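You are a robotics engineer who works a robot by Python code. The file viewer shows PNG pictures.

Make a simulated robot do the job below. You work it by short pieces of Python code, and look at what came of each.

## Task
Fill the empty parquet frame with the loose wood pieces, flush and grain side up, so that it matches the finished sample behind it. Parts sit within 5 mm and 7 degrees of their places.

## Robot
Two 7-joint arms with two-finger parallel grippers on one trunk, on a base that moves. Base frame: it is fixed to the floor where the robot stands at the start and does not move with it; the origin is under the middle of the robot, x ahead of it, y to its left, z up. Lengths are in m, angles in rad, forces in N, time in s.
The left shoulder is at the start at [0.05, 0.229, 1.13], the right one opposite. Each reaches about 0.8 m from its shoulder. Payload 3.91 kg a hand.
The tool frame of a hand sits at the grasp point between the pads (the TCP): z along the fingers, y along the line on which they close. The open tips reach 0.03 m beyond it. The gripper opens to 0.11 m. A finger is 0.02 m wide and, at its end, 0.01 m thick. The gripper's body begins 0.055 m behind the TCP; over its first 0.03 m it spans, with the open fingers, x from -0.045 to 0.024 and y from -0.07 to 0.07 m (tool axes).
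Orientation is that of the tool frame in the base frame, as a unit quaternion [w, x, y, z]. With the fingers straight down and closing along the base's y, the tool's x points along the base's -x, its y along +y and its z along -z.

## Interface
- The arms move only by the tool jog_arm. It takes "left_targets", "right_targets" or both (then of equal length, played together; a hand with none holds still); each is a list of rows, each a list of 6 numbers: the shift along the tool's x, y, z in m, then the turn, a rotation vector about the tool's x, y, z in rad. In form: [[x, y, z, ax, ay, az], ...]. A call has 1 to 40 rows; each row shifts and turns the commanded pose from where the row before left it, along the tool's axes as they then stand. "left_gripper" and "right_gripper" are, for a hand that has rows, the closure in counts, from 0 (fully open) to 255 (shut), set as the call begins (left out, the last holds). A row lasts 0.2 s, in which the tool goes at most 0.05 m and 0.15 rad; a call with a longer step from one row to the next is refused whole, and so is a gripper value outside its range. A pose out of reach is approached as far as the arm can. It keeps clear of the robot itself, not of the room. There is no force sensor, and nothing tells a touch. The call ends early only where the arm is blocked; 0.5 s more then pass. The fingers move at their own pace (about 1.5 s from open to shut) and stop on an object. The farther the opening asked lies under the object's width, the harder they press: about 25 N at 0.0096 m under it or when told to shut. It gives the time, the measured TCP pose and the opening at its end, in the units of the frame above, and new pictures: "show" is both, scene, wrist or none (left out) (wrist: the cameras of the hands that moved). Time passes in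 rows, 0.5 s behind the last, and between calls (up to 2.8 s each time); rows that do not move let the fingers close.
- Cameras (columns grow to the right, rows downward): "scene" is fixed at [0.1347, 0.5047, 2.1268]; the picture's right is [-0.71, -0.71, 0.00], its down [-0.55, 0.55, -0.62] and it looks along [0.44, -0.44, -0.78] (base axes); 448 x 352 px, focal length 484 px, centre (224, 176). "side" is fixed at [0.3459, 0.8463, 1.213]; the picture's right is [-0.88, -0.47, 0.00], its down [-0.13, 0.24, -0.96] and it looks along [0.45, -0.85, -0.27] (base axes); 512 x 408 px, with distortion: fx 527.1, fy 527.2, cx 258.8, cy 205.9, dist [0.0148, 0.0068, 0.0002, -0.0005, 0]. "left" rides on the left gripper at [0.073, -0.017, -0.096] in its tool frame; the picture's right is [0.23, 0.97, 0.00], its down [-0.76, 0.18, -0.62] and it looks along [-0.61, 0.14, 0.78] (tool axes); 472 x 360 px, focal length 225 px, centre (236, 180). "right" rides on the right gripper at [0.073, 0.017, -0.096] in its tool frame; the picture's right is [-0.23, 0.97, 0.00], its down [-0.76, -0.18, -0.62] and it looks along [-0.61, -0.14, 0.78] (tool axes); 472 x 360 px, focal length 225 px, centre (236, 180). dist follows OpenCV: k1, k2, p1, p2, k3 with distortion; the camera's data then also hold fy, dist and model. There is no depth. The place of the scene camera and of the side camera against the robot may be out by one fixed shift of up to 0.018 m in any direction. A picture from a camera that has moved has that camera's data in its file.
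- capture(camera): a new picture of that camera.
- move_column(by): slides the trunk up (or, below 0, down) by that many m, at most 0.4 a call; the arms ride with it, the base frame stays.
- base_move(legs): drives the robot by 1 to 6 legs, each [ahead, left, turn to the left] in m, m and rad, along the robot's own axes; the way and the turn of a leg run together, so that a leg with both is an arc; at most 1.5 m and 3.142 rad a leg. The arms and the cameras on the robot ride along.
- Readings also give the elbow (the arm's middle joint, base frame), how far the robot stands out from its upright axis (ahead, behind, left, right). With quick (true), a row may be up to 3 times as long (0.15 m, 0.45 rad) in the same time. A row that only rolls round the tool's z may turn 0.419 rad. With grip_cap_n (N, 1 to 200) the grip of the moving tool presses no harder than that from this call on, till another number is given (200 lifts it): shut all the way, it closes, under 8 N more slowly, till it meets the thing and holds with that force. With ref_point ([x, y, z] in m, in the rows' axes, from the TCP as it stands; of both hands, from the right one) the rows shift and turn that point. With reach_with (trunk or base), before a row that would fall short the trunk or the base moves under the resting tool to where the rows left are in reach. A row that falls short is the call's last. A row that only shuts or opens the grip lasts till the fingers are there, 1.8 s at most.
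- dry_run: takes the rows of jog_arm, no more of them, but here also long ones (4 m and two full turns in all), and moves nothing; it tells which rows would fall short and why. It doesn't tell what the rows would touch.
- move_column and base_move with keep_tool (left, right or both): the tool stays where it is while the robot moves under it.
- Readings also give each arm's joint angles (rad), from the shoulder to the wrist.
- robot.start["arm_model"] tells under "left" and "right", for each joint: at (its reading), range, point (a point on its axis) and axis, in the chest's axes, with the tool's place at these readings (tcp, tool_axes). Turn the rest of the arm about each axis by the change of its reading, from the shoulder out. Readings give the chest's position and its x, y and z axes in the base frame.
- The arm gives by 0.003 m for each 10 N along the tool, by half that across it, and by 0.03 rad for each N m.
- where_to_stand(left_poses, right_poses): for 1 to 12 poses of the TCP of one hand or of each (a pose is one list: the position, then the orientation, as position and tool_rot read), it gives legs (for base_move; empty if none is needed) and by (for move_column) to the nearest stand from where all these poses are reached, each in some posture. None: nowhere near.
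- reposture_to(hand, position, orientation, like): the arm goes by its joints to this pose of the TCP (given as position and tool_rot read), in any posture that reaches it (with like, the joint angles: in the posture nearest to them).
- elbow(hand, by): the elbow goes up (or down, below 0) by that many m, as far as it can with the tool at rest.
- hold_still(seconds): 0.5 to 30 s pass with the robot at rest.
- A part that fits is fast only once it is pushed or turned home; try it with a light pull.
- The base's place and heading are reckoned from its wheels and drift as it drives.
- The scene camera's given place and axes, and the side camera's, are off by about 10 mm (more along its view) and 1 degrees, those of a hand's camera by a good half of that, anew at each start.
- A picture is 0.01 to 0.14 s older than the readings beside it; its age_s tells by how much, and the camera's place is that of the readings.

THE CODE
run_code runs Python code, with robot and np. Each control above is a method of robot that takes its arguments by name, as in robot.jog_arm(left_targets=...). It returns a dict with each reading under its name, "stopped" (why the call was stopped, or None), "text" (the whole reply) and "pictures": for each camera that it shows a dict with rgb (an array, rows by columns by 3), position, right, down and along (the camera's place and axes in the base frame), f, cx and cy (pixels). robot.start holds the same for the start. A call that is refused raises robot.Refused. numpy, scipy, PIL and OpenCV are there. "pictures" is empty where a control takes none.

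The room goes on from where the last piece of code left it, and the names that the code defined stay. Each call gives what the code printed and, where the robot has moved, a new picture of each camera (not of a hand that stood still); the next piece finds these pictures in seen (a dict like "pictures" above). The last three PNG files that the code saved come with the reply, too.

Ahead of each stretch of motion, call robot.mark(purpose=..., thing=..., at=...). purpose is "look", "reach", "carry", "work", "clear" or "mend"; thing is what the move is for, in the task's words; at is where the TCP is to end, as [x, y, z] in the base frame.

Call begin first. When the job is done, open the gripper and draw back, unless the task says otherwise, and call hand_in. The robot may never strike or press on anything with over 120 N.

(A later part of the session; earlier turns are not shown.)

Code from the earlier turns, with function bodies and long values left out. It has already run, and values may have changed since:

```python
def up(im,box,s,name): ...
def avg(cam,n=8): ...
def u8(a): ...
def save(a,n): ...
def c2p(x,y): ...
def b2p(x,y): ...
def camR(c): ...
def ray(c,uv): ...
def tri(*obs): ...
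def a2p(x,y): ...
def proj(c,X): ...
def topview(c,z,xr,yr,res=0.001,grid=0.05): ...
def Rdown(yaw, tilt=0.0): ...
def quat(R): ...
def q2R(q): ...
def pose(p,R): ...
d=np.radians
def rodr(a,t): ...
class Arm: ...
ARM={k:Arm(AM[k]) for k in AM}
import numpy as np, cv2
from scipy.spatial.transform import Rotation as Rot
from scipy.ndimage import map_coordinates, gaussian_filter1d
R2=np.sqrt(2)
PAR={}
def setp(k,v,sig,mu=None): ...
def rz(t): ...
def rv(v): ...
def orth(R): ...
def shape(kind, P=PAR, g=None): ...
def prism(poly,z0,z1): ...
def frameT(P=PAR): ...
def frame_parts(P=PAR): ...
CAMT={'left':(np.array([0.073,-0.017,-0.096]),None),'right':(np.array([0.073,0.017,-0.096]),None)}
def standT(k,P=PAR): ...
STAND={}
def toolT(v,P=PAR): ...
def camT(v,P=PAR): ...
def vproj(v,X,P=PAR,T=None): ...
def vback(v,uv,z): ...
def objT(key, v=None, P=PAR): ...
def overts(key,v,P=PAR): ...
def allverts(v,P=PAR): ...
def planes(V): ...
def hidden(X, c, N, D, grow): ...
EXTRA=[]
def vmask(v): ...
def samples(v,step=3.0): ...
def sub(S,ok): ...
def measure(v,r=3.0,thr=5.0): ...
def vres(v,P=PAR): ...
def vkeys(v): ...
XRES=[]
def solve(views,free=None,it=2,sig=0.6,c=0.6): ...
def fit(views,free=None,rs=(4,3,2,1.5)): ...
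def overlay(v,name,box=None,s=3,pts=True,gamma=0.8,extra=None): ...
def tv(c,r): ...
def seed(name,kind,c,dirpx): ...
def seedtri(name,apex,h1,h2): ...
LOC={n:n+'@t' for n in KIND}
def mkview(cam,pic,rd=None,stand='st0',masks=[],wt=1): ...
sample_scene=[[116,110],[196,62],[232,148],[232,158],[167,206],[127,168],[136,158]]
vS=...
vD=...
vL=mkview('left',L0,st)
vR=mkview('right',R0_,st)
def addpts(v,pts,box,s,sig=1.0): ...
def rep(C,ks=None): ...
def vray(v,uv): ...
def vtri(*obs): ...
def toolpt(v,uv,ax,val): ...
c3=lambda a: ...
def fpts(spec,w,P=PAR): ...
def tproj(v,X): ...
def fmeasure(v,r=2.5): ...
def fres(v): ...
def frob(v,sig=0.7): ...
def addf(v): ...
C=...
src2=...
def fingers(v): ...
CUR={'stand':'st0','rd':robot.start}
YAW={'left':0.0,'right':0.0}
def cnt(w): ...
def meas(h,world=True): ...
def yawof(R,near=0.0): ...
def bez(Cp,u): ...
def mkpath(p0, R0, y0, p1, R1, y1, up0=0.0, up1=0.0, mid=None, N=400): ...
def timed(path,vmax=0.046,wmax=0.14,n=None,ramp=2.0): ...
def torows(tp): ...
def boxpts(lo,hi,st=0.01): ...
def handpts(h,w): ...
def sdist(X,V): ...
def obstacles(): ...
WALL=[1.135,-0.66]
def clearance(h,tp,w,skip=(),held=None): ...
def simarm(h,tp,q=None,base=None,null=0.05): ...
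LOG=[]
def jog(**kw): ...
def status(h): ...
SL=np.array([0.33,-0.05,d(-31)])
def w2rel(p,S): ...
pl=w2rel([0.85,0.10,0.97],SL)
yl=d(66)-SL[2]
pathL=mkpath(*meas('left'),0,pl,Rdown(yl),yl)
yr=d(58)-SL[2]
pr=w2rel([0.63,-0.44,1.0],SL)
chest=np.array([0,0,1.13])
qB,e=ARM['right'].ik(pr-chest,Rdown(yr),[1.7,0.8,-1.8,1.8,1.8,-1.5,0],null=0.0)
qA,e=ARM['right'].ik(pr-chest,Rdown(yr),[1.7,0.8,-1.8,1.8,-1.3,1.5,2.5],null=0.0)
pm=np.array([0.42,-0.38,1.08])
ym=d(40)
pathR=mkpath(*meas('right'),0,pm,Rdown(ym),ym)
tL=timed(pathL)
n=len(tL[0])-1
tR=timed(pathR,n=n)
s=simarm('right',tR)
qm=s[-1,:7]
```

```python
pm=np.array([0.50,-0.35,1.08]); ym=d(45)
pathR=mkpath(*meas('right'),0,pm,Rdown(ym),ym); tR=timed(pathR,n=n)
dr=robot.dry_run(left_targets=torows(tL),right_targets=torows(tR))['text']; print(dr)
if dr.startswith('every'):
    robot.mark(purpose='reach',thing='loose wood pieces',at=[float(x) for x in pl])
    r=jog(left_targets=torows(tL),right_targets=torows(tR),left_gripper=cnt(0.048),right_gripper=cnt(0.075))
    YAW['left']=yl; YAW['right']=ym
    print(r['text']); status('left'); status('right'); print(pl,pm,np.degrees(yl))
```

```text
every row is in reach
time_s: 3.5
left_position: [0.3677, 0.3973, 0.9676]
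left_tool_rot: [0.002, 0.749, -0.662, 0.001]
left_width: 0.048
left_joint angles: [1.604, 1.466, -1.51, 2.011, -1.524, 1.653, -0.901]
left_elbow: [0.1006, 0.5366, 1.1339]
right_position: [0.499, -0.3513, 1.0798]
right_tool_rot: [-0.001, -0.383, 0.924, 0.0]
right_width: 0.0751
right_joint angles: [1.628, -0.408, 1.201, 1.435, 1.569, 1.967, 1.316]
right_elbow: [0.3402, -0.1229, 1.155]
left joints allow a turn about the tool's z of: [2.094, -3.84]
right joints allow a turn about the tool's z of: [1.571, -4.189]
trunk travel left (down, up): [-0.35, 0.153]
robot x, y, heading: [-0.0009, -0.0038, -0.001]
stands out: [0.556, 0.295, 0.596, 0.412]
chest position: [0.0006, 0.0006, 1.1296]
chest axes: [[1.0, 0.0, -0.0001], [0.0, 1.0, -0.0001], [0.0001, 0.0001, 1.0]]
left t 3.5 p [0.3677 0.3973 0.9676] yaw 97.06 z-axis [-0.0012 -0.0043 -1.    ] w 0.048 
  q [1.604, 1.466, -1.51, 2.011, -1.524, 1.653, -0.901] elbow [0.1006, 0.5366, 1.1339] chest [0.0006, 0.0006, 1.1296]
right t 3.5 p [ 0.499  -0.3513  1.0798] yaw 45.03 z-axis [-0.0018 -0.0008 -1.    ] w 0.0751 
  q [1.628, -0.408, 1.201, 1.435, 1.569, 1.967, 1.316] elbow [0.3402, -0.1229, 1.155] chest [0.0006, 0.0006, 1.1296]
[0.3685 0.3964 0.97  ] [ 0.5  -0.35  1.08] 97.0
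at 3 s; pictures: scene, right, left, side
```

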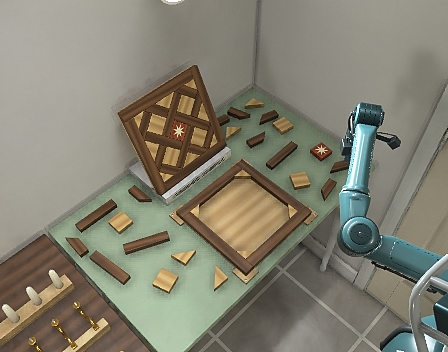

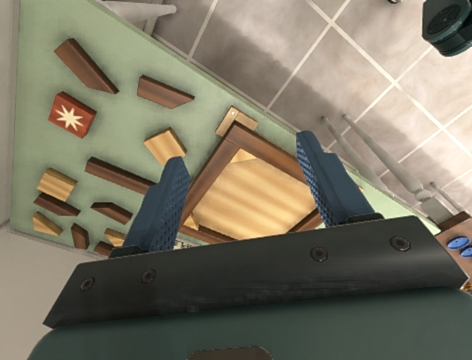

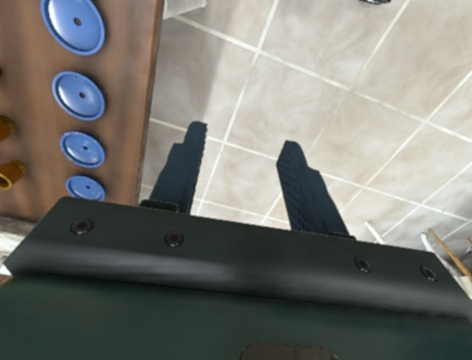

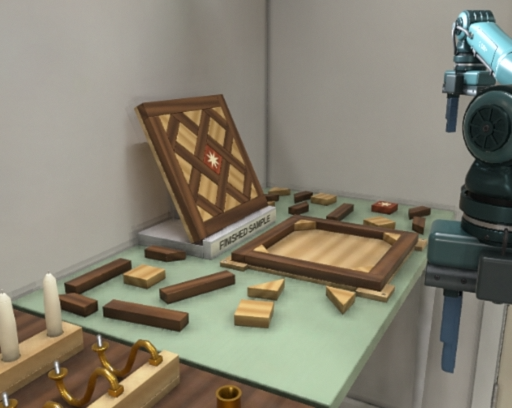

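```python
r=robot.capture(camera='left'); print(r.keys(), {k:v for k,v in r['pictures']['left'].items() if k!='rgb'})
print({k:v for k,v in CUR['rd'].items() if k in('left_position',)}, seen['left']['position'])
def look(cam,n=4,**kw):
    pic=avg(cam,n); v=mkview(cam,pic,CUR['rd'],CUR['stand'],**kw); return v
vR1=look('right',6); vL1=look('left',6)
for v in(vR1,vL1,vL,vR):
    t,R,_,_=ARM[v['cam']].fk(v['q'])
    print(v['pc']-v['pr'],Rot.from_matrix(v['Rc']@v['Rr'].T).as_rotvec(),'fk',t+v['chest']-v['p'],Rot.from_matrix(R@v['R'].T).as_rotvec())
vS1=look('scene',8,masks=[sample_scene,[[352,98],[405,98],[405,160],[380,215],[448,255],[448,352],[335,260],[340,150]]])
overlay(vR1,'a.png',(0,0,472,270),3);
```

```text
dict_keys(['stopped', 'text', 'taken', 'pictures']) {'position': array([0.3939, 0.326 , 1.065 ]), 'right': array([-0.9381, -0.3462,  0.0029]), 'down': array([-0.2699,  0.7365,  0.6202]), 'along': array([-0.2169,  0.5811, -0.7844]), 'f': 224.7, 'cx': 236.0, 'cy': 180.0, 'age_s': 0.118}
{'left_position': [0.3677, 0.3973, 0.9676]} [0.3939 0.326  1.065 ]
[-0.0003  0.0005 -0.    ] [0.0006 0.0002 0.0014] fk [ 0.0006  0.0003 -0.0006] [ 0.0002 -0.0005  0.0015]
[ 0.     -0.0014  0.0011] [0.     0.0004 0.0029] fk [0.0006 0.0001 0.0003] [ 0.0006 -0.0006 -0.0022]
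[ 0.0002 -0.002  -0.0003] [-0.0032 -0.0004  0.0023] fk [-0.0006  0.0004  0.0005] [-0.0018  0.0014 -0.0013]
[-0.      0.0004  0.0009] [-0.0014  0.0001  0.0001] fk [ 0.0003  0.     -0.0006] [-0.0002  0.0003  0.0014]
at 3 s; pictures: a.png
```

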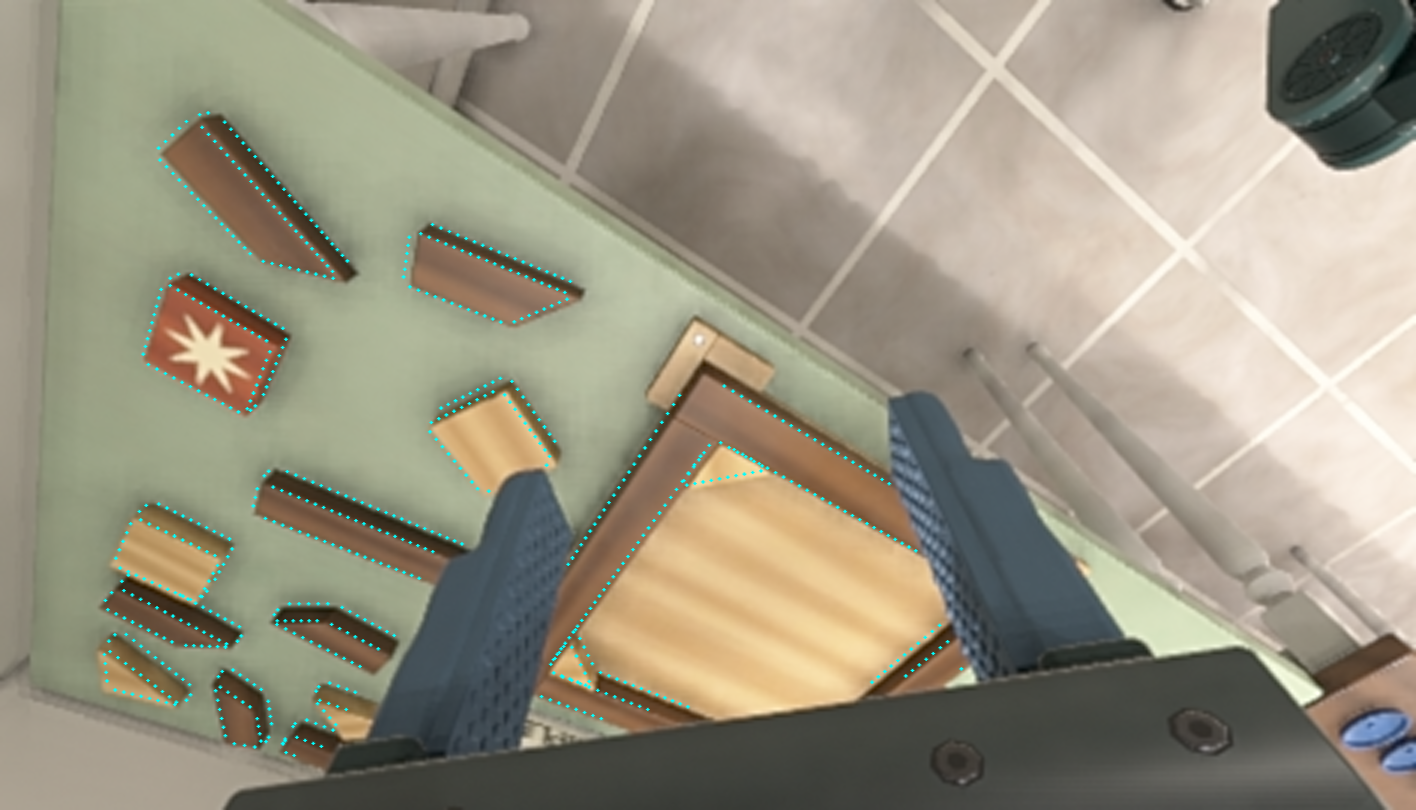

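```python
def refk(v):
    t,R,_,_=ARM[v['cam']].fk(v['q']); Rc=v['chestR'].T
    v['p']=(v['pc']+1.3*v['pr']+0.7*(Rc@t+v['chest']))/3; v['R']=orth(v['Rc']+v['Rr']+0.7*Rc@R)
    setp(v['id'],np.zeros(6),[0.0004]*3+[0.001]*3)
for v in(vL,vR,vR1,vL1): refk(v)
for v in(vR1,vL1): fmeasure(v,2); addf(v)
C=fit([vS,vD,vL,vR1,vS1],rs=(3,2,1.5,1.5))
rep(C,['dim','z','fdim','frame','cam_left','cam_right','cam_scene','cam_side','fing','S8@t','T3@t','T4@t'])
overlay(vR1,'a.png',(0,0,472,270),3);
yr=d(58)-SL[2]; pr=w2rel([0.66,-0.43,0.99],SL)
qB,e=ARM['right'].ik(pr-chest,Rdown(yr),[1.7,0.8,-1.8,1.8,1.8,-1.5,0],null=0.0); print(pr,qB,e)
robot.mark(purpose='reach',thing='loose wood pieces',at=[float(x) for x in pr])
try:
    r=robot.reposture_to(hand='right',position=[float(x) for x in pr],orientation=[float(x) for x in quat(Rdown(yr))],like=[float(x) for x in qB]); CUR['rd']=r; YAW['right']=yr; print(r['text'])
except robot.Refused as e: print('refused',e)
```

```text
dim [0.2437 0.03   0.0008] +- [0.0013 0.0003 0.0002]
z [0.7984 0.0183 0.0089] +- [0.0013 0.0002 0.0003]
fdim [0.2449 0.3079 0.0397 0.0007] +- [0.0006 0.0007 0.0013 0.0006]
frame [ 0.7205 -0.1593 -0.0039] +- [0.0009 0.0006 0.0019]
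cam_left [-0.0034 -0.0037 -0.0009 -0.0033 -0.0028  0.0019 -0.001  -0.0019 -0.0201  0.0389] +- [0.0004 0.0003 0.0006 0.0028 0.0021 0.0012 0.0018 0.0016 0.2854 0.2927]
cam_right [ 0.0073 -0.0024 -0.0037  0.0058  0.0116 -0.0017  0.0004  0.0006  0.0011  0.0116] +- [0.0004 0.0003 0.0006 0.0022 0.0021 0.0013 0.0018 0.0017 0.2842 0.2897]
cam_scene [ 0.0187  0.0007 -0.0136 -0.0032  0.0042  0.0056  0.0008 -0.0001 -0.0404 -0.0024] +- [0.0033 0.0031 0.0039 0.0022 0.002  0.0015 0.0019 0.002  0.2973 0.2991]
cam_side [ 0.0045  0.0068 -0.0061  0.0014 -0.0001 -0.0013 -0.0008  0.0001  0.0346 -0.0137] +- [0.0021 0.0029 0.0016 0.001  0.0018 0.0008 0.0019 0.002  0.2974 0.2996]
fing [0.0097 0.0007 0.0297] +- [0.0001 0.0001 0.0004]
S8@t [ 1.0691 -0.4089 -1.7042] +- [0.0032 0.002  0.1667]
T3@t [ 1.0083 -0.3942 -1.6038] +- [0.0019 0.0018 0.0547]
T4@t [ 1.0488 -0.566  -2.2224] +- [0.0018 0.0018 0.0235]
[ 0.4786 -0.1558  0.99  ] [ 1.7854  0.6481 -1.7033  1.6769  1.7404 -1.5513 -0.5376] 3.2223985234324096e-06
time_s: 12.0
left_position: [0.3674, 0.3969, 0.9679]
left_tool_rot: [0.002, 0.749, -0.663, 0.001]
left_width: 0.048
left_joint angles: [1.606, 1.466, -1.52, 2.012, -1.527, 1.646, -0.901]
left_elbow: [0.101, 0.5353, 1.1358]
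right_position: [0.4796, -0.1547, 0.9902]
right_tool_rot: [0.0, -0.701, 0.713, -0.001]
right_width: 0.0751
right_joint angles: [1.737, 0.651, -1.646, 1.677, 1.705, -1.583, -0.529]
right_elbow: [0.3053, -0.4009, 1.1764]
trunk travel left (down, up): [-0.35, 0.153]
robot x, y, heading: [-0.0009, -0.0038, -0.001]
stands out: [0.535, 0.295, 0.596, 0.464]
chest position: [0.0002, -0.0005, 1.1334]
chest axes: [[1.0, 0.0, 0.0], [0.0, 1.0, 0.0], [0.0, 0.0, 1.0]]
at 12 s; pictures: scene, right, side, a.png
```

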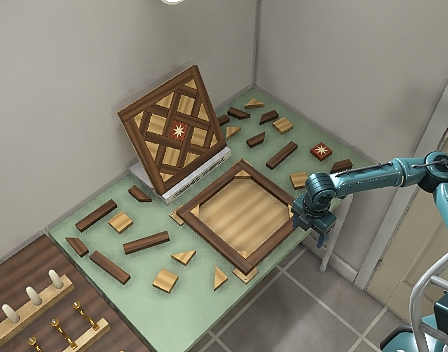

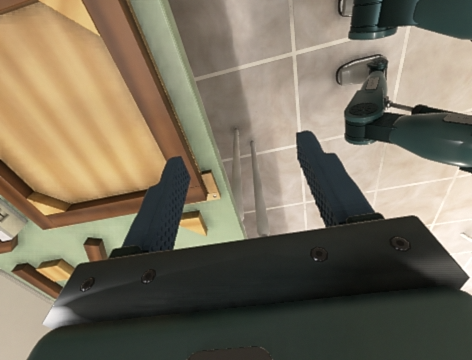

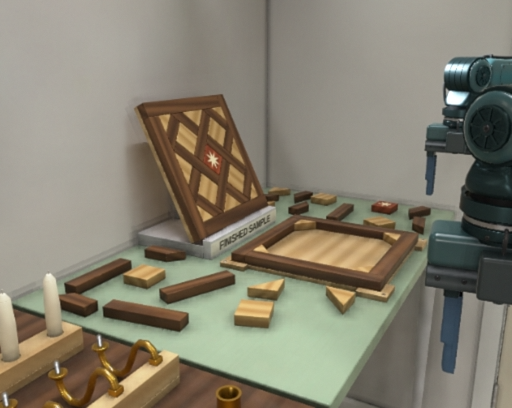

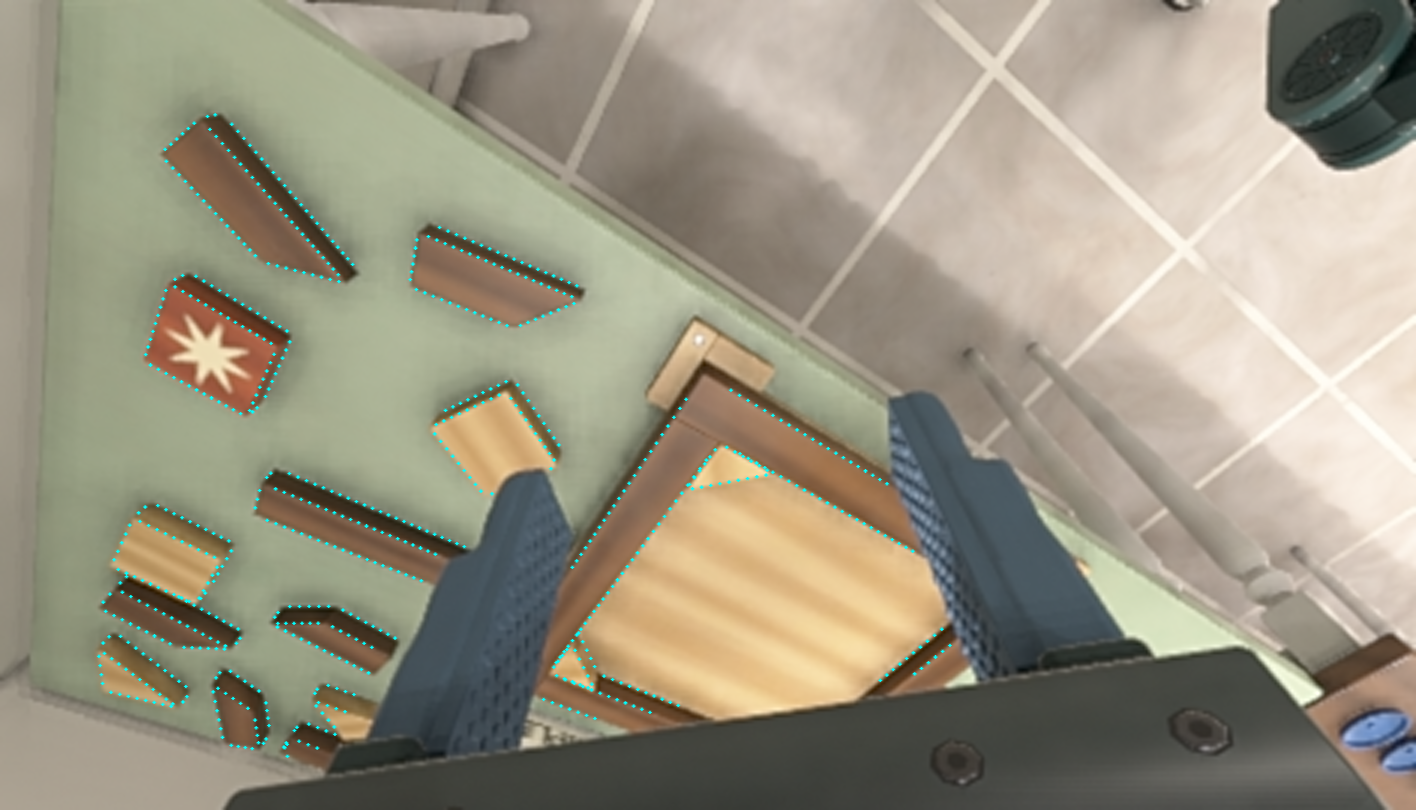

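```python
def look(cam,n=4,**kw):
    pic=avg(cam,n); v=mkview(cam,pic,CUR['rd'],CUR['stand'],**kw)
    if cam in CAMT: refk(v)
    return v
vR2=look('right',6)
C=fit([vS,vD,vL,vR1,vS1,vR2],rs=(3,2,1.5,1.5))
rep(C,['dim','z','fdim','frame','cam_left','cam_right'])
overlay(vR2,'a.png',(0,0,300,300),4);
th=SL[2]; t=rz(-th/2)[:2,:2]@SL[:2]*(th/2)/np.sin(th/2); print(t)
robot.mark(purpose='reach',thing='loose wood pieces',at=[0.85,0.10,0.97])
r=robot.base_move(legs=[[float(t[0]),float(t[1]),float(th)]]); CUR['rd']=r; print(r['text'])
```

```text
dim [0.2435 0.03   0.0008] +- [0.0012 0.0002 0.0002]
z [0.7991 0.0183 0.009 ] +- [0.001  0.0001 0.0002]
fdim [0.2448 0.308  0.04   0.0004] +- [0.0005 0.0006 0.001  0.0005]
frame [ 0.72   -0.1595 -0.003 ] +- [0.0007 0.0005 0.0016]
cam_left [-0.0034 -0.0037 -0.001  -0.0031 -0.0034  0.0018 -0.0015 -0.0024 -0.0572  0.0108] +- [0.0004 0.0003 0.0006 0.0024 0.002  0.0012 0.0018 0.0016 0.2835 0.2912]
cam_right [ 0.0073 -0.0022 -0.0035  0.0041  0.0105 -0.0021 -0.0008 -0.0002 -0.0147  0.0987] +- [0.0003 0.0003 0.0006 0.0017 0.0017 0.0011 0.0016 0.0014 0.2756 0.2735]
[0.3354 0.0405]
time_s: 14.4
left_position: [0.8461, 0.0969, 0.9686]
left_tool_rot: [-0.001, -0.541, 0.841, -0.001]
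left_width: 0.048
left_joint angles: [1.606, 1.466, -1.52, 2.012, -1.527, 1.646, -0.901]
left_elbow: [0.6901, 0.3581, 1.1362]
right_position: [0.655, -0.4314, 0.9889]
right_tool_rot: [0.0, -0.482, 0.876, 0.001]
right_width: 0.0751
right_joint angles: [1.735, 0.653, -1.646, 1.679, 1.703, -1.581, -0.529]
right_elbow: [0.3782, -0.5509, 1.1757]
trunk travel left (down, up): [-0.353, 0.15]
robot x, y, heading: [0.3235, -0.0524, -0.545]
stands out: [0.535, 0.295, 0.596, 0.465]
chest position: [0.3261, -0.05, 1.1326]
chest axes: [[0.8544, -0.5196, -0.0004], [0.5196, 0.8544, 0.0001], [0.0003, -0.0003, 1.0]]
at 14 s; pictures: scene, right, left, side, a.png
```

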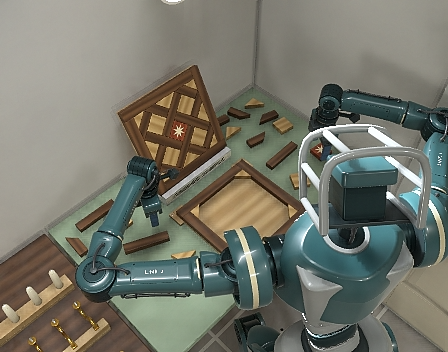

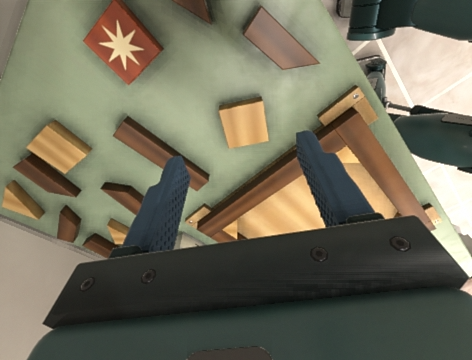

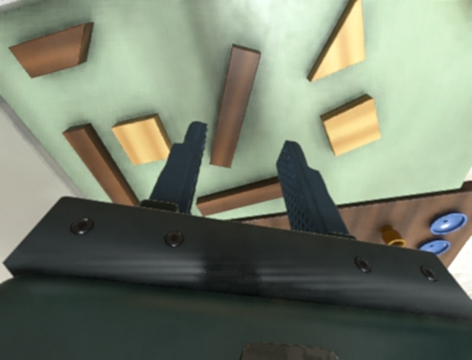

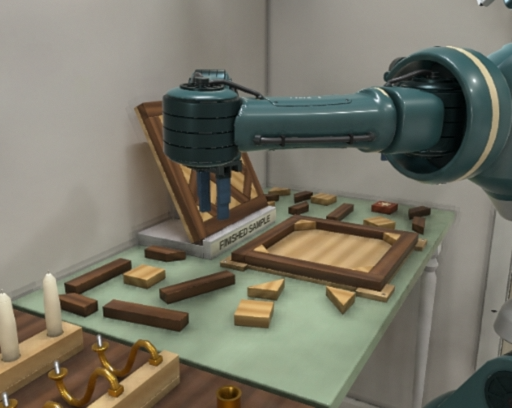

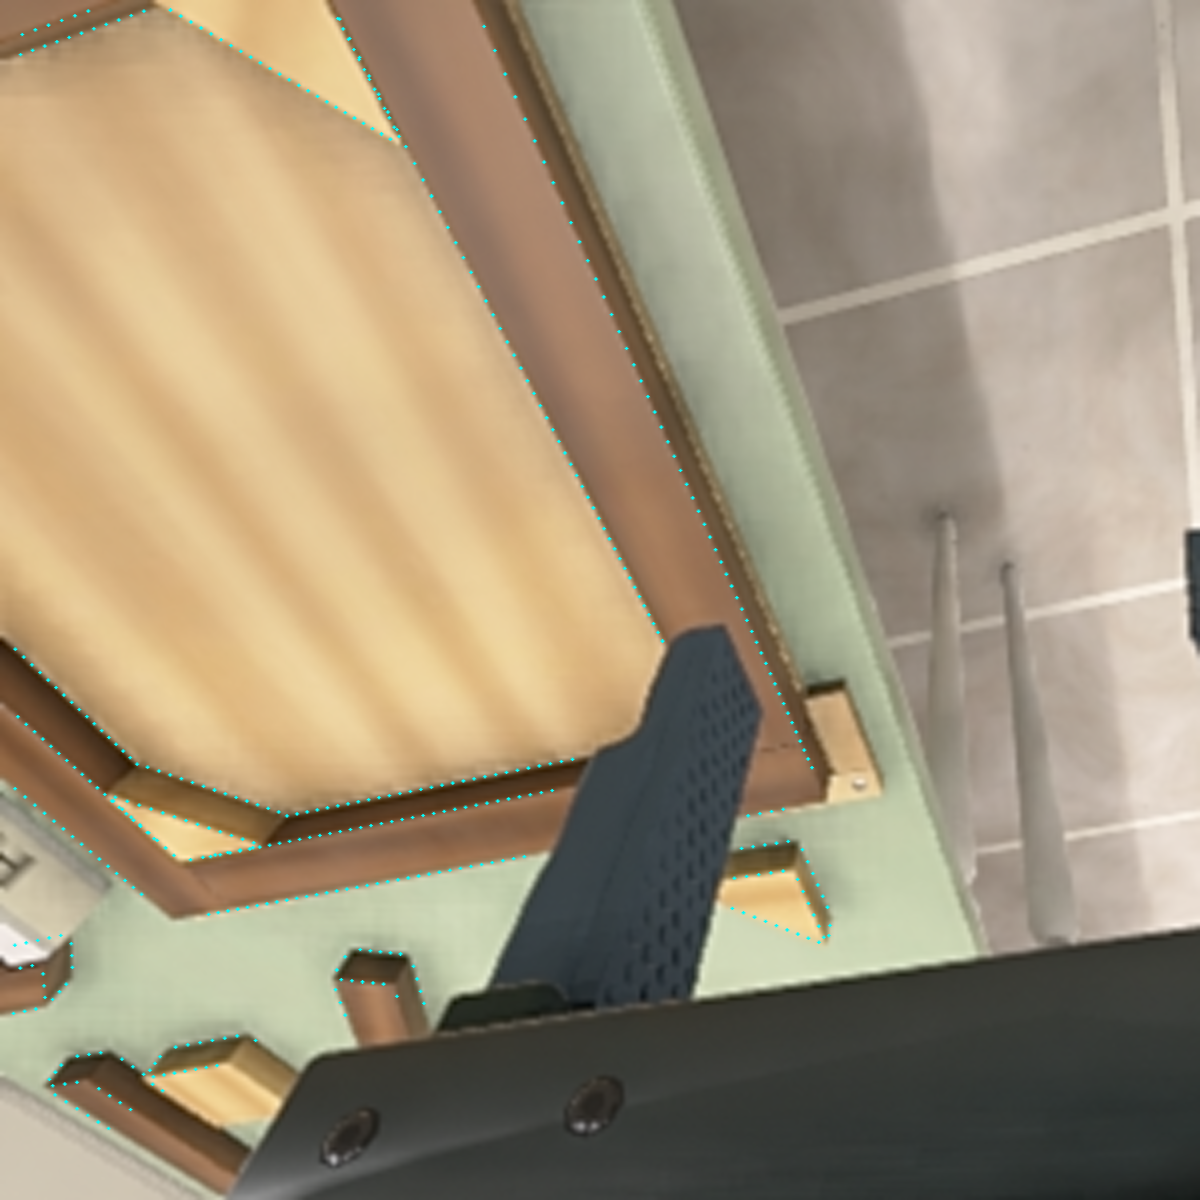

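```python
STAND['st1']=np.array([0.326,-0.05,0]); setp('st1',np.zeros(4),[0.01,0.01,0.02,0.0007]); CUR['stand']='st1'
YAW['left']+=SL[2]; YAW['right']+=SL[2]
EXTRA[:]=list(obstacles().values())
vL3=look('left',8); vR3=look('right',8)
a=overlay(vL3,None,(0,0,472,260),3); b=overlay(vR3,None,(0,0,472,260),3); save(np.vstack([a,b]),'c.png')
C=fit([vL3,vR3],free=lambda k:k=='st1',rs=(6,5,3,2)); rep(C)
ALL=[vS,vD,vL,vR1,vS1,vR2,vL3,vR3]
C=fit(ALL,rs=(2,1.5,1.5))
rep(C,['dim','z','fdim','fz','frame','cam_left','cam_right','st1','fing','L3@t','S8@t',vL3['id'],vR3['id']])
for v in ALL: print(v['cam'],len(v['S']['o']),np.median(np.abs(vres(v))))
overlay(vL3,'a.png',(0,0,472,260),3); overlay(vR3,'b.png',(0,0,472,260),3);
```

```text
st1 [-0.0012  0.001   0.0002  0.0003] +- [0.     0.0001 0.0001 0.0001]
dim [0.2433 0.0301 0.0008] +- [0.0008 0.0001 0.0001]
z [0.8    0.0179 0.0088] +- [0.0008 0.0001 0.0002]
fdim [0.2446 0.3077 0.0396 0.0005] +- [0.0003 0.0004 0.0009 0.0004]
fz [0.0002] +- [0.0002]
frame [ 0.7198 -0.1593 -0.0032] +- [0.0005 0.0005 0.0013]
cam_left [-0.0033 -0.0036 -0.0011 -0.0034 -0.0037  0.0017 -0.0016 -0.0024 -0.0456  0.0102] +- [0.0003 0.0002 0.0006 0.002  0.0015 0.001  0.0016 0.0013 0.2649 0.2835]
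cam_right [ 0.0075 -0.0024 -0.0034  0.0025  0.011  -0.0025 -0.001   0.0003 -0.1584  0.1548] +- [0.0003 0.0002 0.0006 0.0015 0.0012 0.001  0.0015 0.0012 0.2563 0.2632]
st1 [-0.0015  0.001   0.0007  0.0003] +- [0.0006 0.0007 0.0011 0.0004]
fing [0.0097 0.0008 0.0297] +- [0.0001 0.0001 0.0004]
L3@t [ 0.862   0.1286 -2.0054] +- [0.0007 0.0007 0.0031]
S8@t [ 1.069  -0.4081 -1.7267] +- [0.0014 0.0013 0.0602]
v8 [ 0.      0.0001  0.0003  0.     -0.0001 -0.0001] +- [0.0004 0.0004 0.0003 0.0009 0.0009 0.0009]
v9 [-0.     -0.0001 -0.0002  0.0002  0.      0.0002] +- [0.0004 0.0004 0.0003 0.0009 0.0008 0.0009]
scene 809 0.08319475736820257
side 1000 0.15435966912558496
left 290 0.12100450586869864
right 697 0.13100978632512233
scene 862 0.07832597494063917
right 420 0.08917413908626184
left 655 0.1698130294152558
right 863 0.12459680962519307
at 14 s; pictures: c.png, a.png, b.png
```

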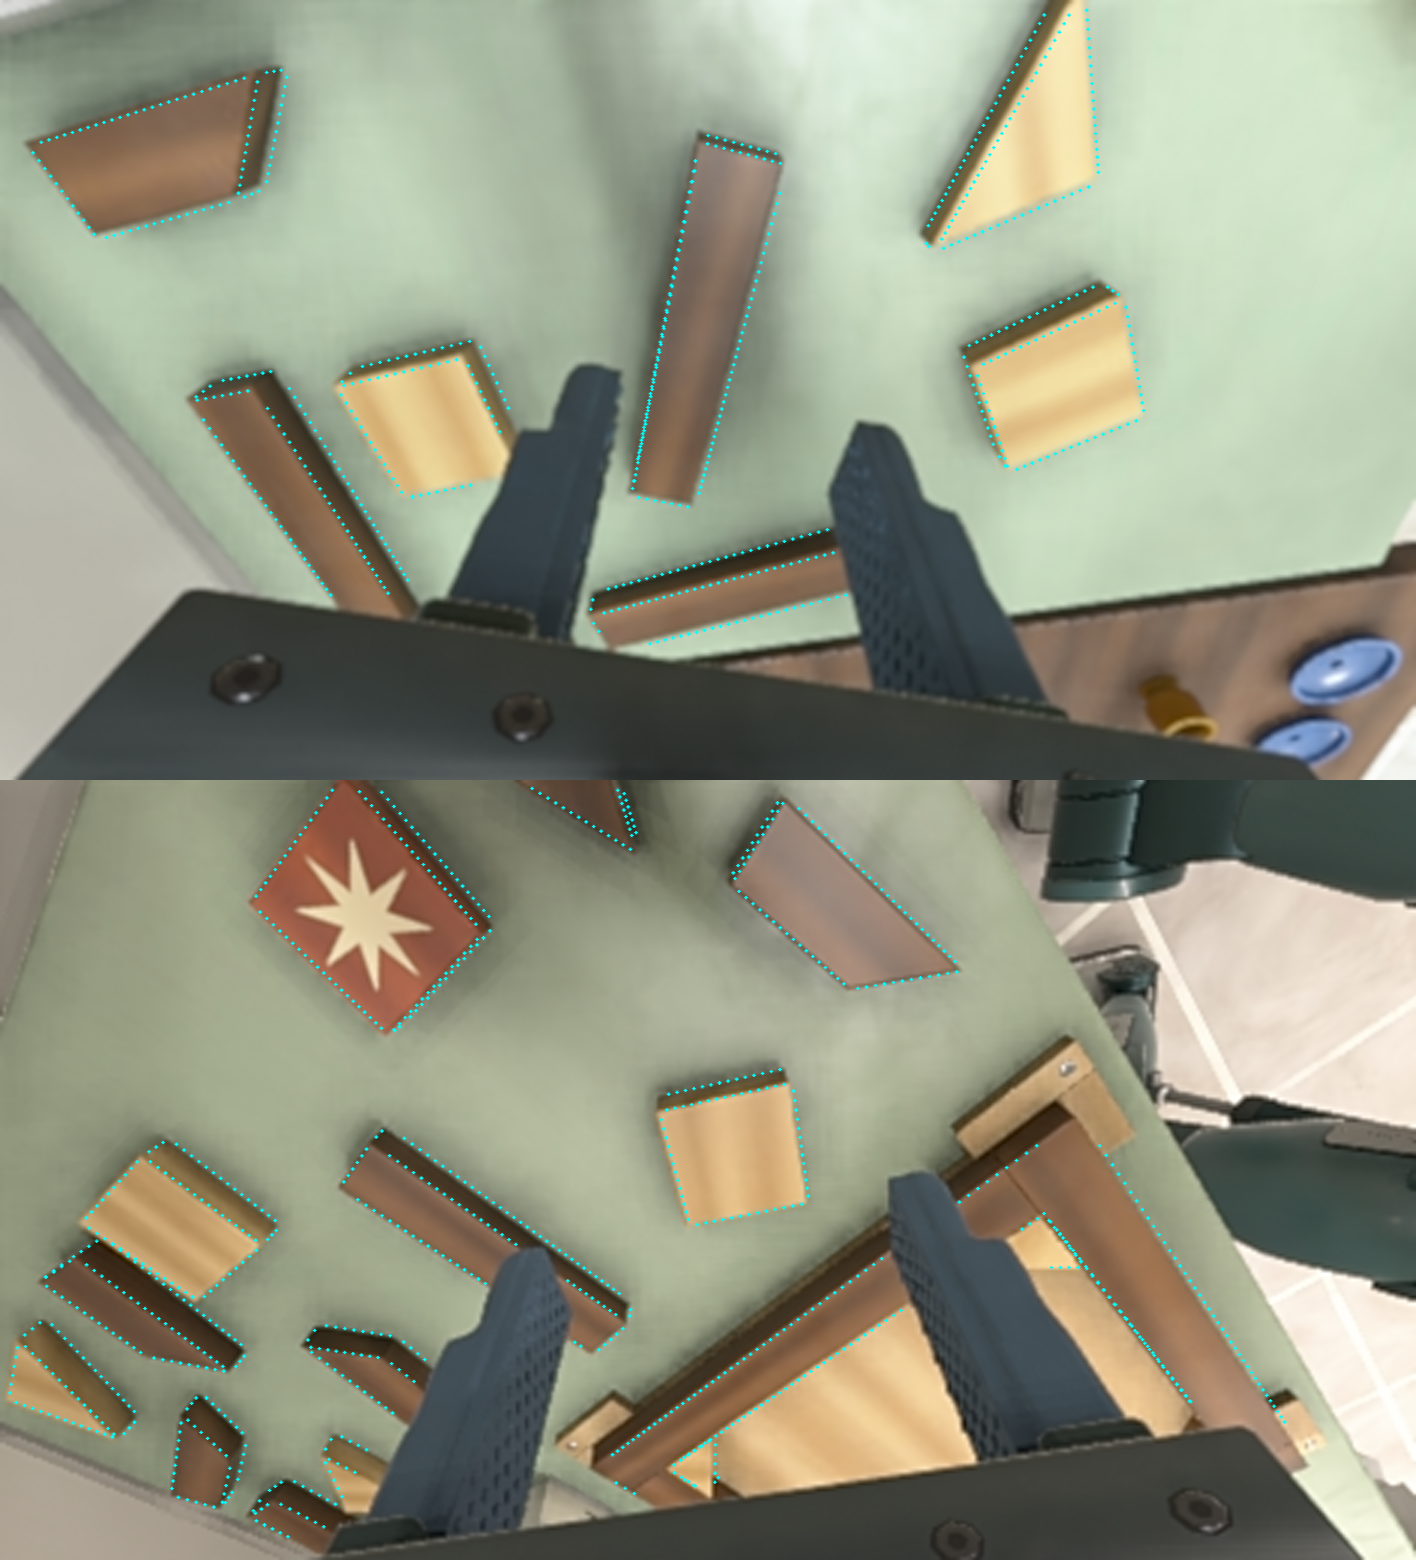

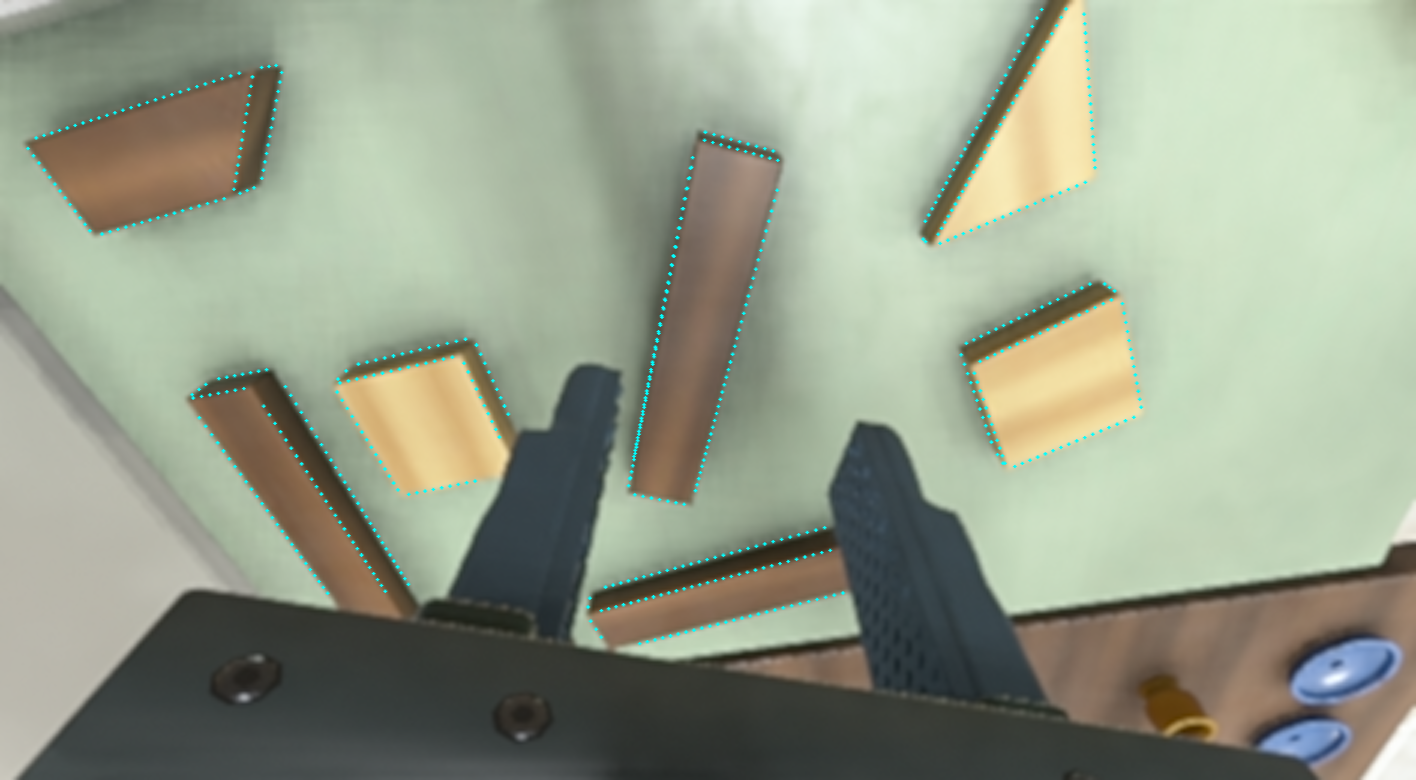

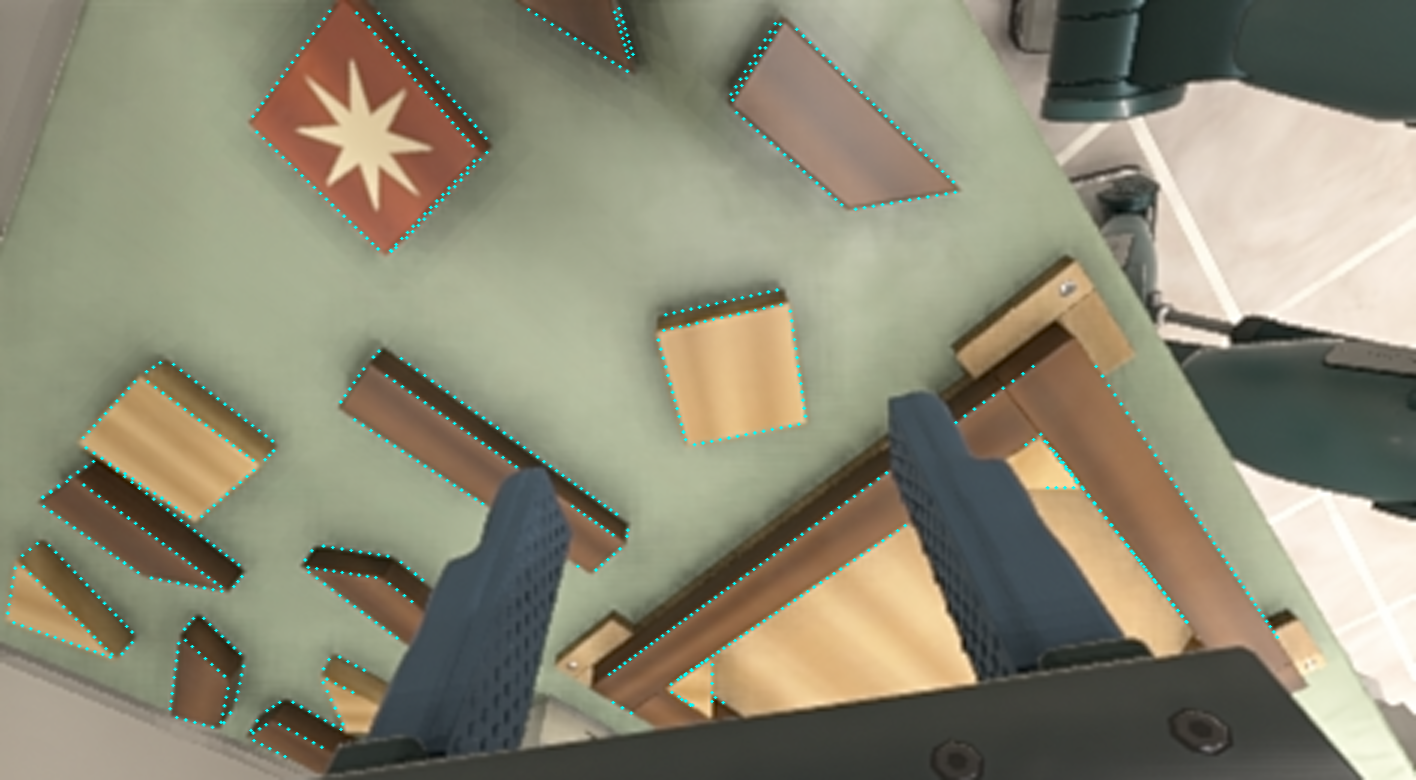

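```python
src3=r'''
from scipy.optimize import minimize
def slots():
    L,w,g=PAR['dim']; p=L/2/R2; s=p-w; h=s/R2; out={'C':('sq',np.array([0,0,np.pi/4]))}
    for k in range(4):
        a=-np.pi/4+k*np.pi/2; R=rz(a)[:2,:2]
        for n,kind,uv,th in [('G','long',(p/2,p/2),0),('K','sq',(p,0),0),('A','short',(1.5*p,0),-np.pi/2),('B','short',(p,-p/2),np.pi)]:
            out[n+str(k)]=(kind,np.r_[R@np.array(uv),(a+th+np.pi)%(2*np.pi)-np.pi])
        out['F%d'%k]=('tri',np.r_[rz(k*np.pi/2)[:2,:2]@np.array([L/2-h/2,0]),(np.pi/2+k*np.pi/2+np.pi)%(2*np.pi)-np.pi])
    return out
def joints():
    SLT=slots(); pol={n:(shape(k)@rz(x[2])[:2,:2].T+x[:2])*1000 for n,(k,x) in SLT.items()}
    R,t=frameT(); fx={'w%d'%i:((V[:len(V)//2]-t)@R)[:,:2]*1000 for i,V in enumerate(frame_parts())}
    names=list(pol); allp={**pol,**fx}; J=[]
    for ii,a in enumerate(names):
        for b in names[ii+1:]+list(fx):
            best=None
            for (u,v_,sg) in((a,b,1),(b,a,-1)):
                U=allp[u]
                for i in range(len(U)):
                    e=U[(i+1)%len(U)]-U[i]; e/=np.linalg.norm(e); n=np.array([e[1],-e[0]]); gap=((allp[v_]-U[i])@n).min()
                    if best is None or gap>best[0]+1e-6: best=(gap,n*sg)
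            gap,n=best
            if gap>3: continue
            tg=np.array([-n[1],n[0]]); A=allp[a];B=allp[b]
            ta=(A[A@n>(A@n).max()-0.05])@tg; tb=(B[B@n<(B@n).min()+0.05])@tg
            lo=max(ta.min(),tb.min());hi=min(ta.max(),tb.max())
            if hi<lo-2.5: continue
            for tt in(lo,hi): J.append((a,b,n,n*(A@n).max()+tg*tt,gap,1.0 if hi-lo>3 else 0.4))
    return SLT,J
def plan(order,placed,show=False,tau=0.45):
    # placed: slot -> pose in the frame. Gives for each open slot (pose to lower at, pose to end at)
    SLT,J=joints(); todo=[s for s in order if s not in placed]; ix={s:6*i for i,s in enumerate(todo)}; n=6*len(todo); RS=40.
    def lin(s,nv,pt,ins):
        row=np.zeros(n)
        if s not in SLT: return row,0.
        r=pt-SLT[s][1][:2]*1000; c=np.array([nv[0],nv[1],(r[0]*nv[1]-r[1]*nv[0])/RS])
        if s in placed:
            dd=np.array(placed[s])-SLT[s][1]; dd[2]=(dd[2]+np.pi/4)%(np.pi/2)-np.pi/4; return row,c@(dd*[1000,1000,RS])
        row[ix[s]+(3 if ins else 0):][:3]=c; return row,0.
    Af=[];bf=[];Ai=[];bi=[];wi=[];who=[]
    for a,b,nv,pt,gap,wt in J:
        if a not in ix and b not in ix: continue
        ra,ca=lin(a,nv,pt,0); rb,cb=lin(b,nv,pt,0); Af.append(rb-ra); bf.append(gap+cb-ca)
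        later=a if ix.get(a,-1)>ix.get(b,-1) else b
        ra,ca=lin(a,nv,pt,later==a); rb,cb=lin(b,nv,pt,later==b); Ai.append(rb-ra); bi.append(gap+cb-ca); wi.append(wt); who.append((later,b if later==a else a))
    Af,bf,Ai,bi,wi=map(np.array,(Af,bf,Ai,bi,wi)); rw=np.tile([1,1,6.],len(todo))
    def f(x):
        gi=Ai@x+bi; gf=Af@x+bf; e=wi*np.exp(-gi/tau); vio=np.maximum(0.25-gf,0)
        X=x.reshape(-1,6); F=X[:,:3].ravel(); Sl=(X[:,3:]-X[:,:3]).ravel()
        c=e.sum()+6*(vio**2).sum()+0.02*(rw*F*F).sum()+0.008*(rw*Sl*Sl).sum()
        g=-Ai.T@e/tau-12*Af.T@vio; G=np.c_[(0.04*rw*F-0.016*rw*Sl).reshape(-1,3),(0.016*rw*Sl).reshape(-1,3)]
        return c,g+G.ravel()
    r=minimize(f,np.zeros(n),jac=True,method='L-BFGS-B',options=dict(maxiter=3000,ftol=1e-13)); x=r.x; gi=Ai@x+bi; out={}
    for s in todo:
        X=x[ix[s]:ix[s]+6]; sc=np.array([1e-3,1e-3,1/RS]); gs=[g for g,wh in zip(gi,who) if wh[0]==s]
        out[s]=(SLT[s][1]+X[3:]*sc,SLT[s][1]+X[:3]*sc,min(gs+[9]))
        if show is True or show==s: print(s,'end',np.round(X[:3],2),'slide',np.round(X[:3]-X[3:],2),'clear %.2f'%min(gs+[9]))
    return out,r.fun
'''
open('lay.py','w').write(src3); exec(src3)
for o in ['G1 K2 G0 G2 A3 B2 K3 G3 C B3 A0 F3 F1 K1 B0 K0 B1 F2 A1 A2 F0',
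          'G1 K2 G0 G2 B2 A3 C G3 K3 B3 A0 F3 F1 K1 B0 K0 B1 F2 A1 A2 F0',
          'G1 K2 G0 G2 B0 B2 C G3 K3 B3 A0 F3 F1 K1 A3 K0 B1 F2 A1 A2 F0',
          ]:
    out,c=plan(o.split(),{},True); print(c)
im=np.full((600,600,3),255,np.uint8)
for n,(k,x) in slots().items():
    p=(shape(k)@rz(x[2])[:2,:2].T+x[:2]); f=lambda p:np.int32(np.c_[300-p[:,1]*2200,300-p[:,0]*2200])
    cv2.polylines(im,[f(p)],True,(0,0,0),1); cv2.putText(im,n,tuple(int(a) for a in f(x[None,:2])[0]-[12,-5]),0,0.6,(200,0,0),1)
save(im,'a.png')
```

```text
G1 end [-0.29 -0.38 -0.1 ] slide [0.   0.59 0.1 ] clear 2.36
K2 end [ 0.11 -0.64 -0.09] slide [ 1.41 -1.41  0.  ] clear 2.21
G0 end [-0.34  0.37 -0.12] slide [-0.18  2.33  0.3 ] clear 1.78
G2 end [ 0.44 -0.31 -0.09] slide [0.09 2.77 0.05] clear 1.68
A3 end [ 0.38 -0.76 -0.02] slide [-1.11 -2.09 -0.12] clear 2.37
B2 end [-0.38 -0.31 -0.49] slide [-0.35 -0.52 -0.89] clear 0.86
K3 end [ 0.29 -0.34 -0.07] slide [ 0.07  0.07 -0.01] clear 0.92
G3 end [-0.02  0.03 -0.07] slide [-1.01  1.01  0.31] clear 0.59
C end [ 0.01  0.02 -0.03] slide [-0.04 -0.04  0.07] clear 0.83
B3 end [ 0.69 -0.73 -0.06] slide [ 0.91 -0.81 -0.35] clear 0.86
A0 end [0.79 0.43 0.  ] slide [2.18 0.37 0.8 ] clear 0.90
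F3 end [-0.54 -0.78 -0.  ] slide [-2.79 -1.62 -0.06] clear 1.82
F1 end [-0.46 -0.39 -0.07] slide [-0.23 -0.42  0.05] clear 0.88
K1 end [-0.58 -0.02 -0.11] slide [-2.81 -0.01  0.  ] clear 2.21
B0 end [-1.33 -0.78  0.  ] slide [-1.65 -0.86 -0.09] clear 0.92
K0 end [-0.13 -0.19 -0.01] slide [0.32 0.47 0.03] clear 0.88
B1 end [-0.32  0.42 -0.51] slide [-0.56  0.33 -0.91] clear 0.82
F2 end [ 0.41 -0.55 -0.04] slide [ 0.28  0.05 -0.01] clear 1.13
A1 end [-0.14 -0.01 -0.03] slide [0.35 0.01 0.09] clear 0.76
A2 end [ 0.01 -0.15 -0.03] slide [-0.03  0.37  0.09] clear 0.80
F0 end [ 0.01  0.09 -0.04] slide [-0.02 -0.24  0.1 ] clear 0.86
11.145928529380917
G1 end [-0.12 -0.61 -0.04] slide [-0.    0.5   0.08] clear 2.43
K2 end [ 0.29 -0.95 -0.04] slide [ 1.4 -1.4  0. ] clear 2.22
G0 end [-0.16  0.16 -0.08] slide [-0.04  2.45  0.33] clear 1.72
G2 end [ 0.23 -0.15 -0.04] slide [-0.1   2.93  0.07] clear 1.62
B2 end [-0.26 -0.25 -0.49] slide [-0.35 -0.35 -0.88] clear 1.01
A3 end [ 0.39 -0.77 -0.02] slide [-1.1  -2.09 -0.12] clear 2.37
C end [-0.07  0.09 -0.03] slide [-1.34  1.29  0.03] clear 0.83
G3 end [-0.18  0.14  0.24] slide [-0.83  0.91  0.75] clear 0.73
K3 end [ 0.39 -0.45  0.22] slide [ 1.48 -1.36  0.23] clear 0.92
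B3 end [ 0.77 -0.82  0.17] slide [ 0.98 -0.83 -0.17] clear 0.87
A0 end [0.79 0.44 0.  ] slide [2.2  0.52 0.9 ] clear 0.75
F3 end [-0.56 -0.78  0.  ] slide [-2.93 -1.62 -0.12] clear 1.75
F1 end [-0.43 -0.43 -0.07] slide [-0.44 -0.44  0.04] clear 0.91
K1 end [-0.47 -0.22 -0.06] slide [-2.82 -0.    0.  ] clear 2.20
B0 end [-1.34 -0.78  0.  ] slide [-1.55 -0.89 -0.12] clear 1.04
K0 end [-0.18 -0.14  0.02] slide [ 0.45  0.34 -0.05] clear 1.06
B1 end [-0.29  0.37 -0.45] slide [-0.6   0.42 -0.88] clear 0.80
F2 end [ 0.36 -0.52 -0.02] slide [ 0.22  0.18 -0.04] clear 1.14
A1 end [-0.15 -0.01 -0.03] slide [0.37 0.02 0.08] clear 0.79
A2 end [ 0.05 -0.14 -0.07] slide [-0.13  0.34  0.19] clear 0.76
F0 end [ 0.02  0.09 -0.03] slide [-0.04 -0.22  0.08] clear 0.86
10.135632242245457
G1 end [-0.16 -0.5  -0.01] slide [0.   0.58 0.1 ] clear 2.37
K2 end [ 0.26 -0.86 -0.02] slide [ 1.4 -1.4 -0. ] clear 2.22
G0 end [-0.15  0.33 -0.01] slide [0.   2.49 0.35] clear 1.71
G2 end [ 0.14  0.01 -0.03] slide [-0.17  3.    0.07] clear 1.60
B0 end [ 0.37 -0.76 -0.03] slide [ 0.62 -2.   -0.2 ] clear 2.18
B2 end [-0.29 -0.26 -0.52] slide [-0.33 -0.41 -0.93] clear 0.96
C end [-0.18  0.23 -0.06] slide [-1.43  1.32 -0.04] clear 0.83
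G3 end [ 0.15  0.83 -0.  ] slide [0.34 1.57 0.6 ] clear 0.90
K3 end [ 0.52  0.39 -0.01] slide [2.81 0.   0.  ] clear 2.21
B3 end [ 0.25 -0.3  -0.39] slide [ 0.57 -0.46 -0.84] clear 0.81
A0 end [ 0.21 -0.15 -0.01] slide [ 0.62 -0.77  0.43] clear 0.73
F3 end [ 0.15  0.25 -0.03] slide [ 0.67  0.41 -0.02] clear 0.86
F1 end [-0.45 -0.41 -0.06] slide [-0.35 -0.46  0.04] clear 0.88
K1 end [-0.54 -0.08 -0.01] slide [-2.82 -0.01  0.  ] clear 2.22
A3 end [ 0.17  0.02 -0.03] slide [-0.41 -0.04  0.08] clear 0.87
K0 end [-0.04  0.01 -0.  ] slide [ 0.1  -0.01  0.01] clear 0.99
B1 end [-0.34  0.46 -0.47] slide [-0.64  0.34 -0.94] clear 0.79
F2 end [ 0.31 -0.38 -0.05] slide [ 0.38 -0.19  0.03] clear 0.87
A1 end [-0.15  0.01 -0.03] slide [ 0.37 -0.02  0.07] clear 0.78
A2 end [ 0.05 -0.11 -0.08] slide [-0.12  0.28  0.21] clear 0.68
F0 end [ 0.03  0.14 -0.03] slide [-0.07 -0.35  0.07] clear 0.83
11.59094394472822
at 14 s; pictures: a.png
```

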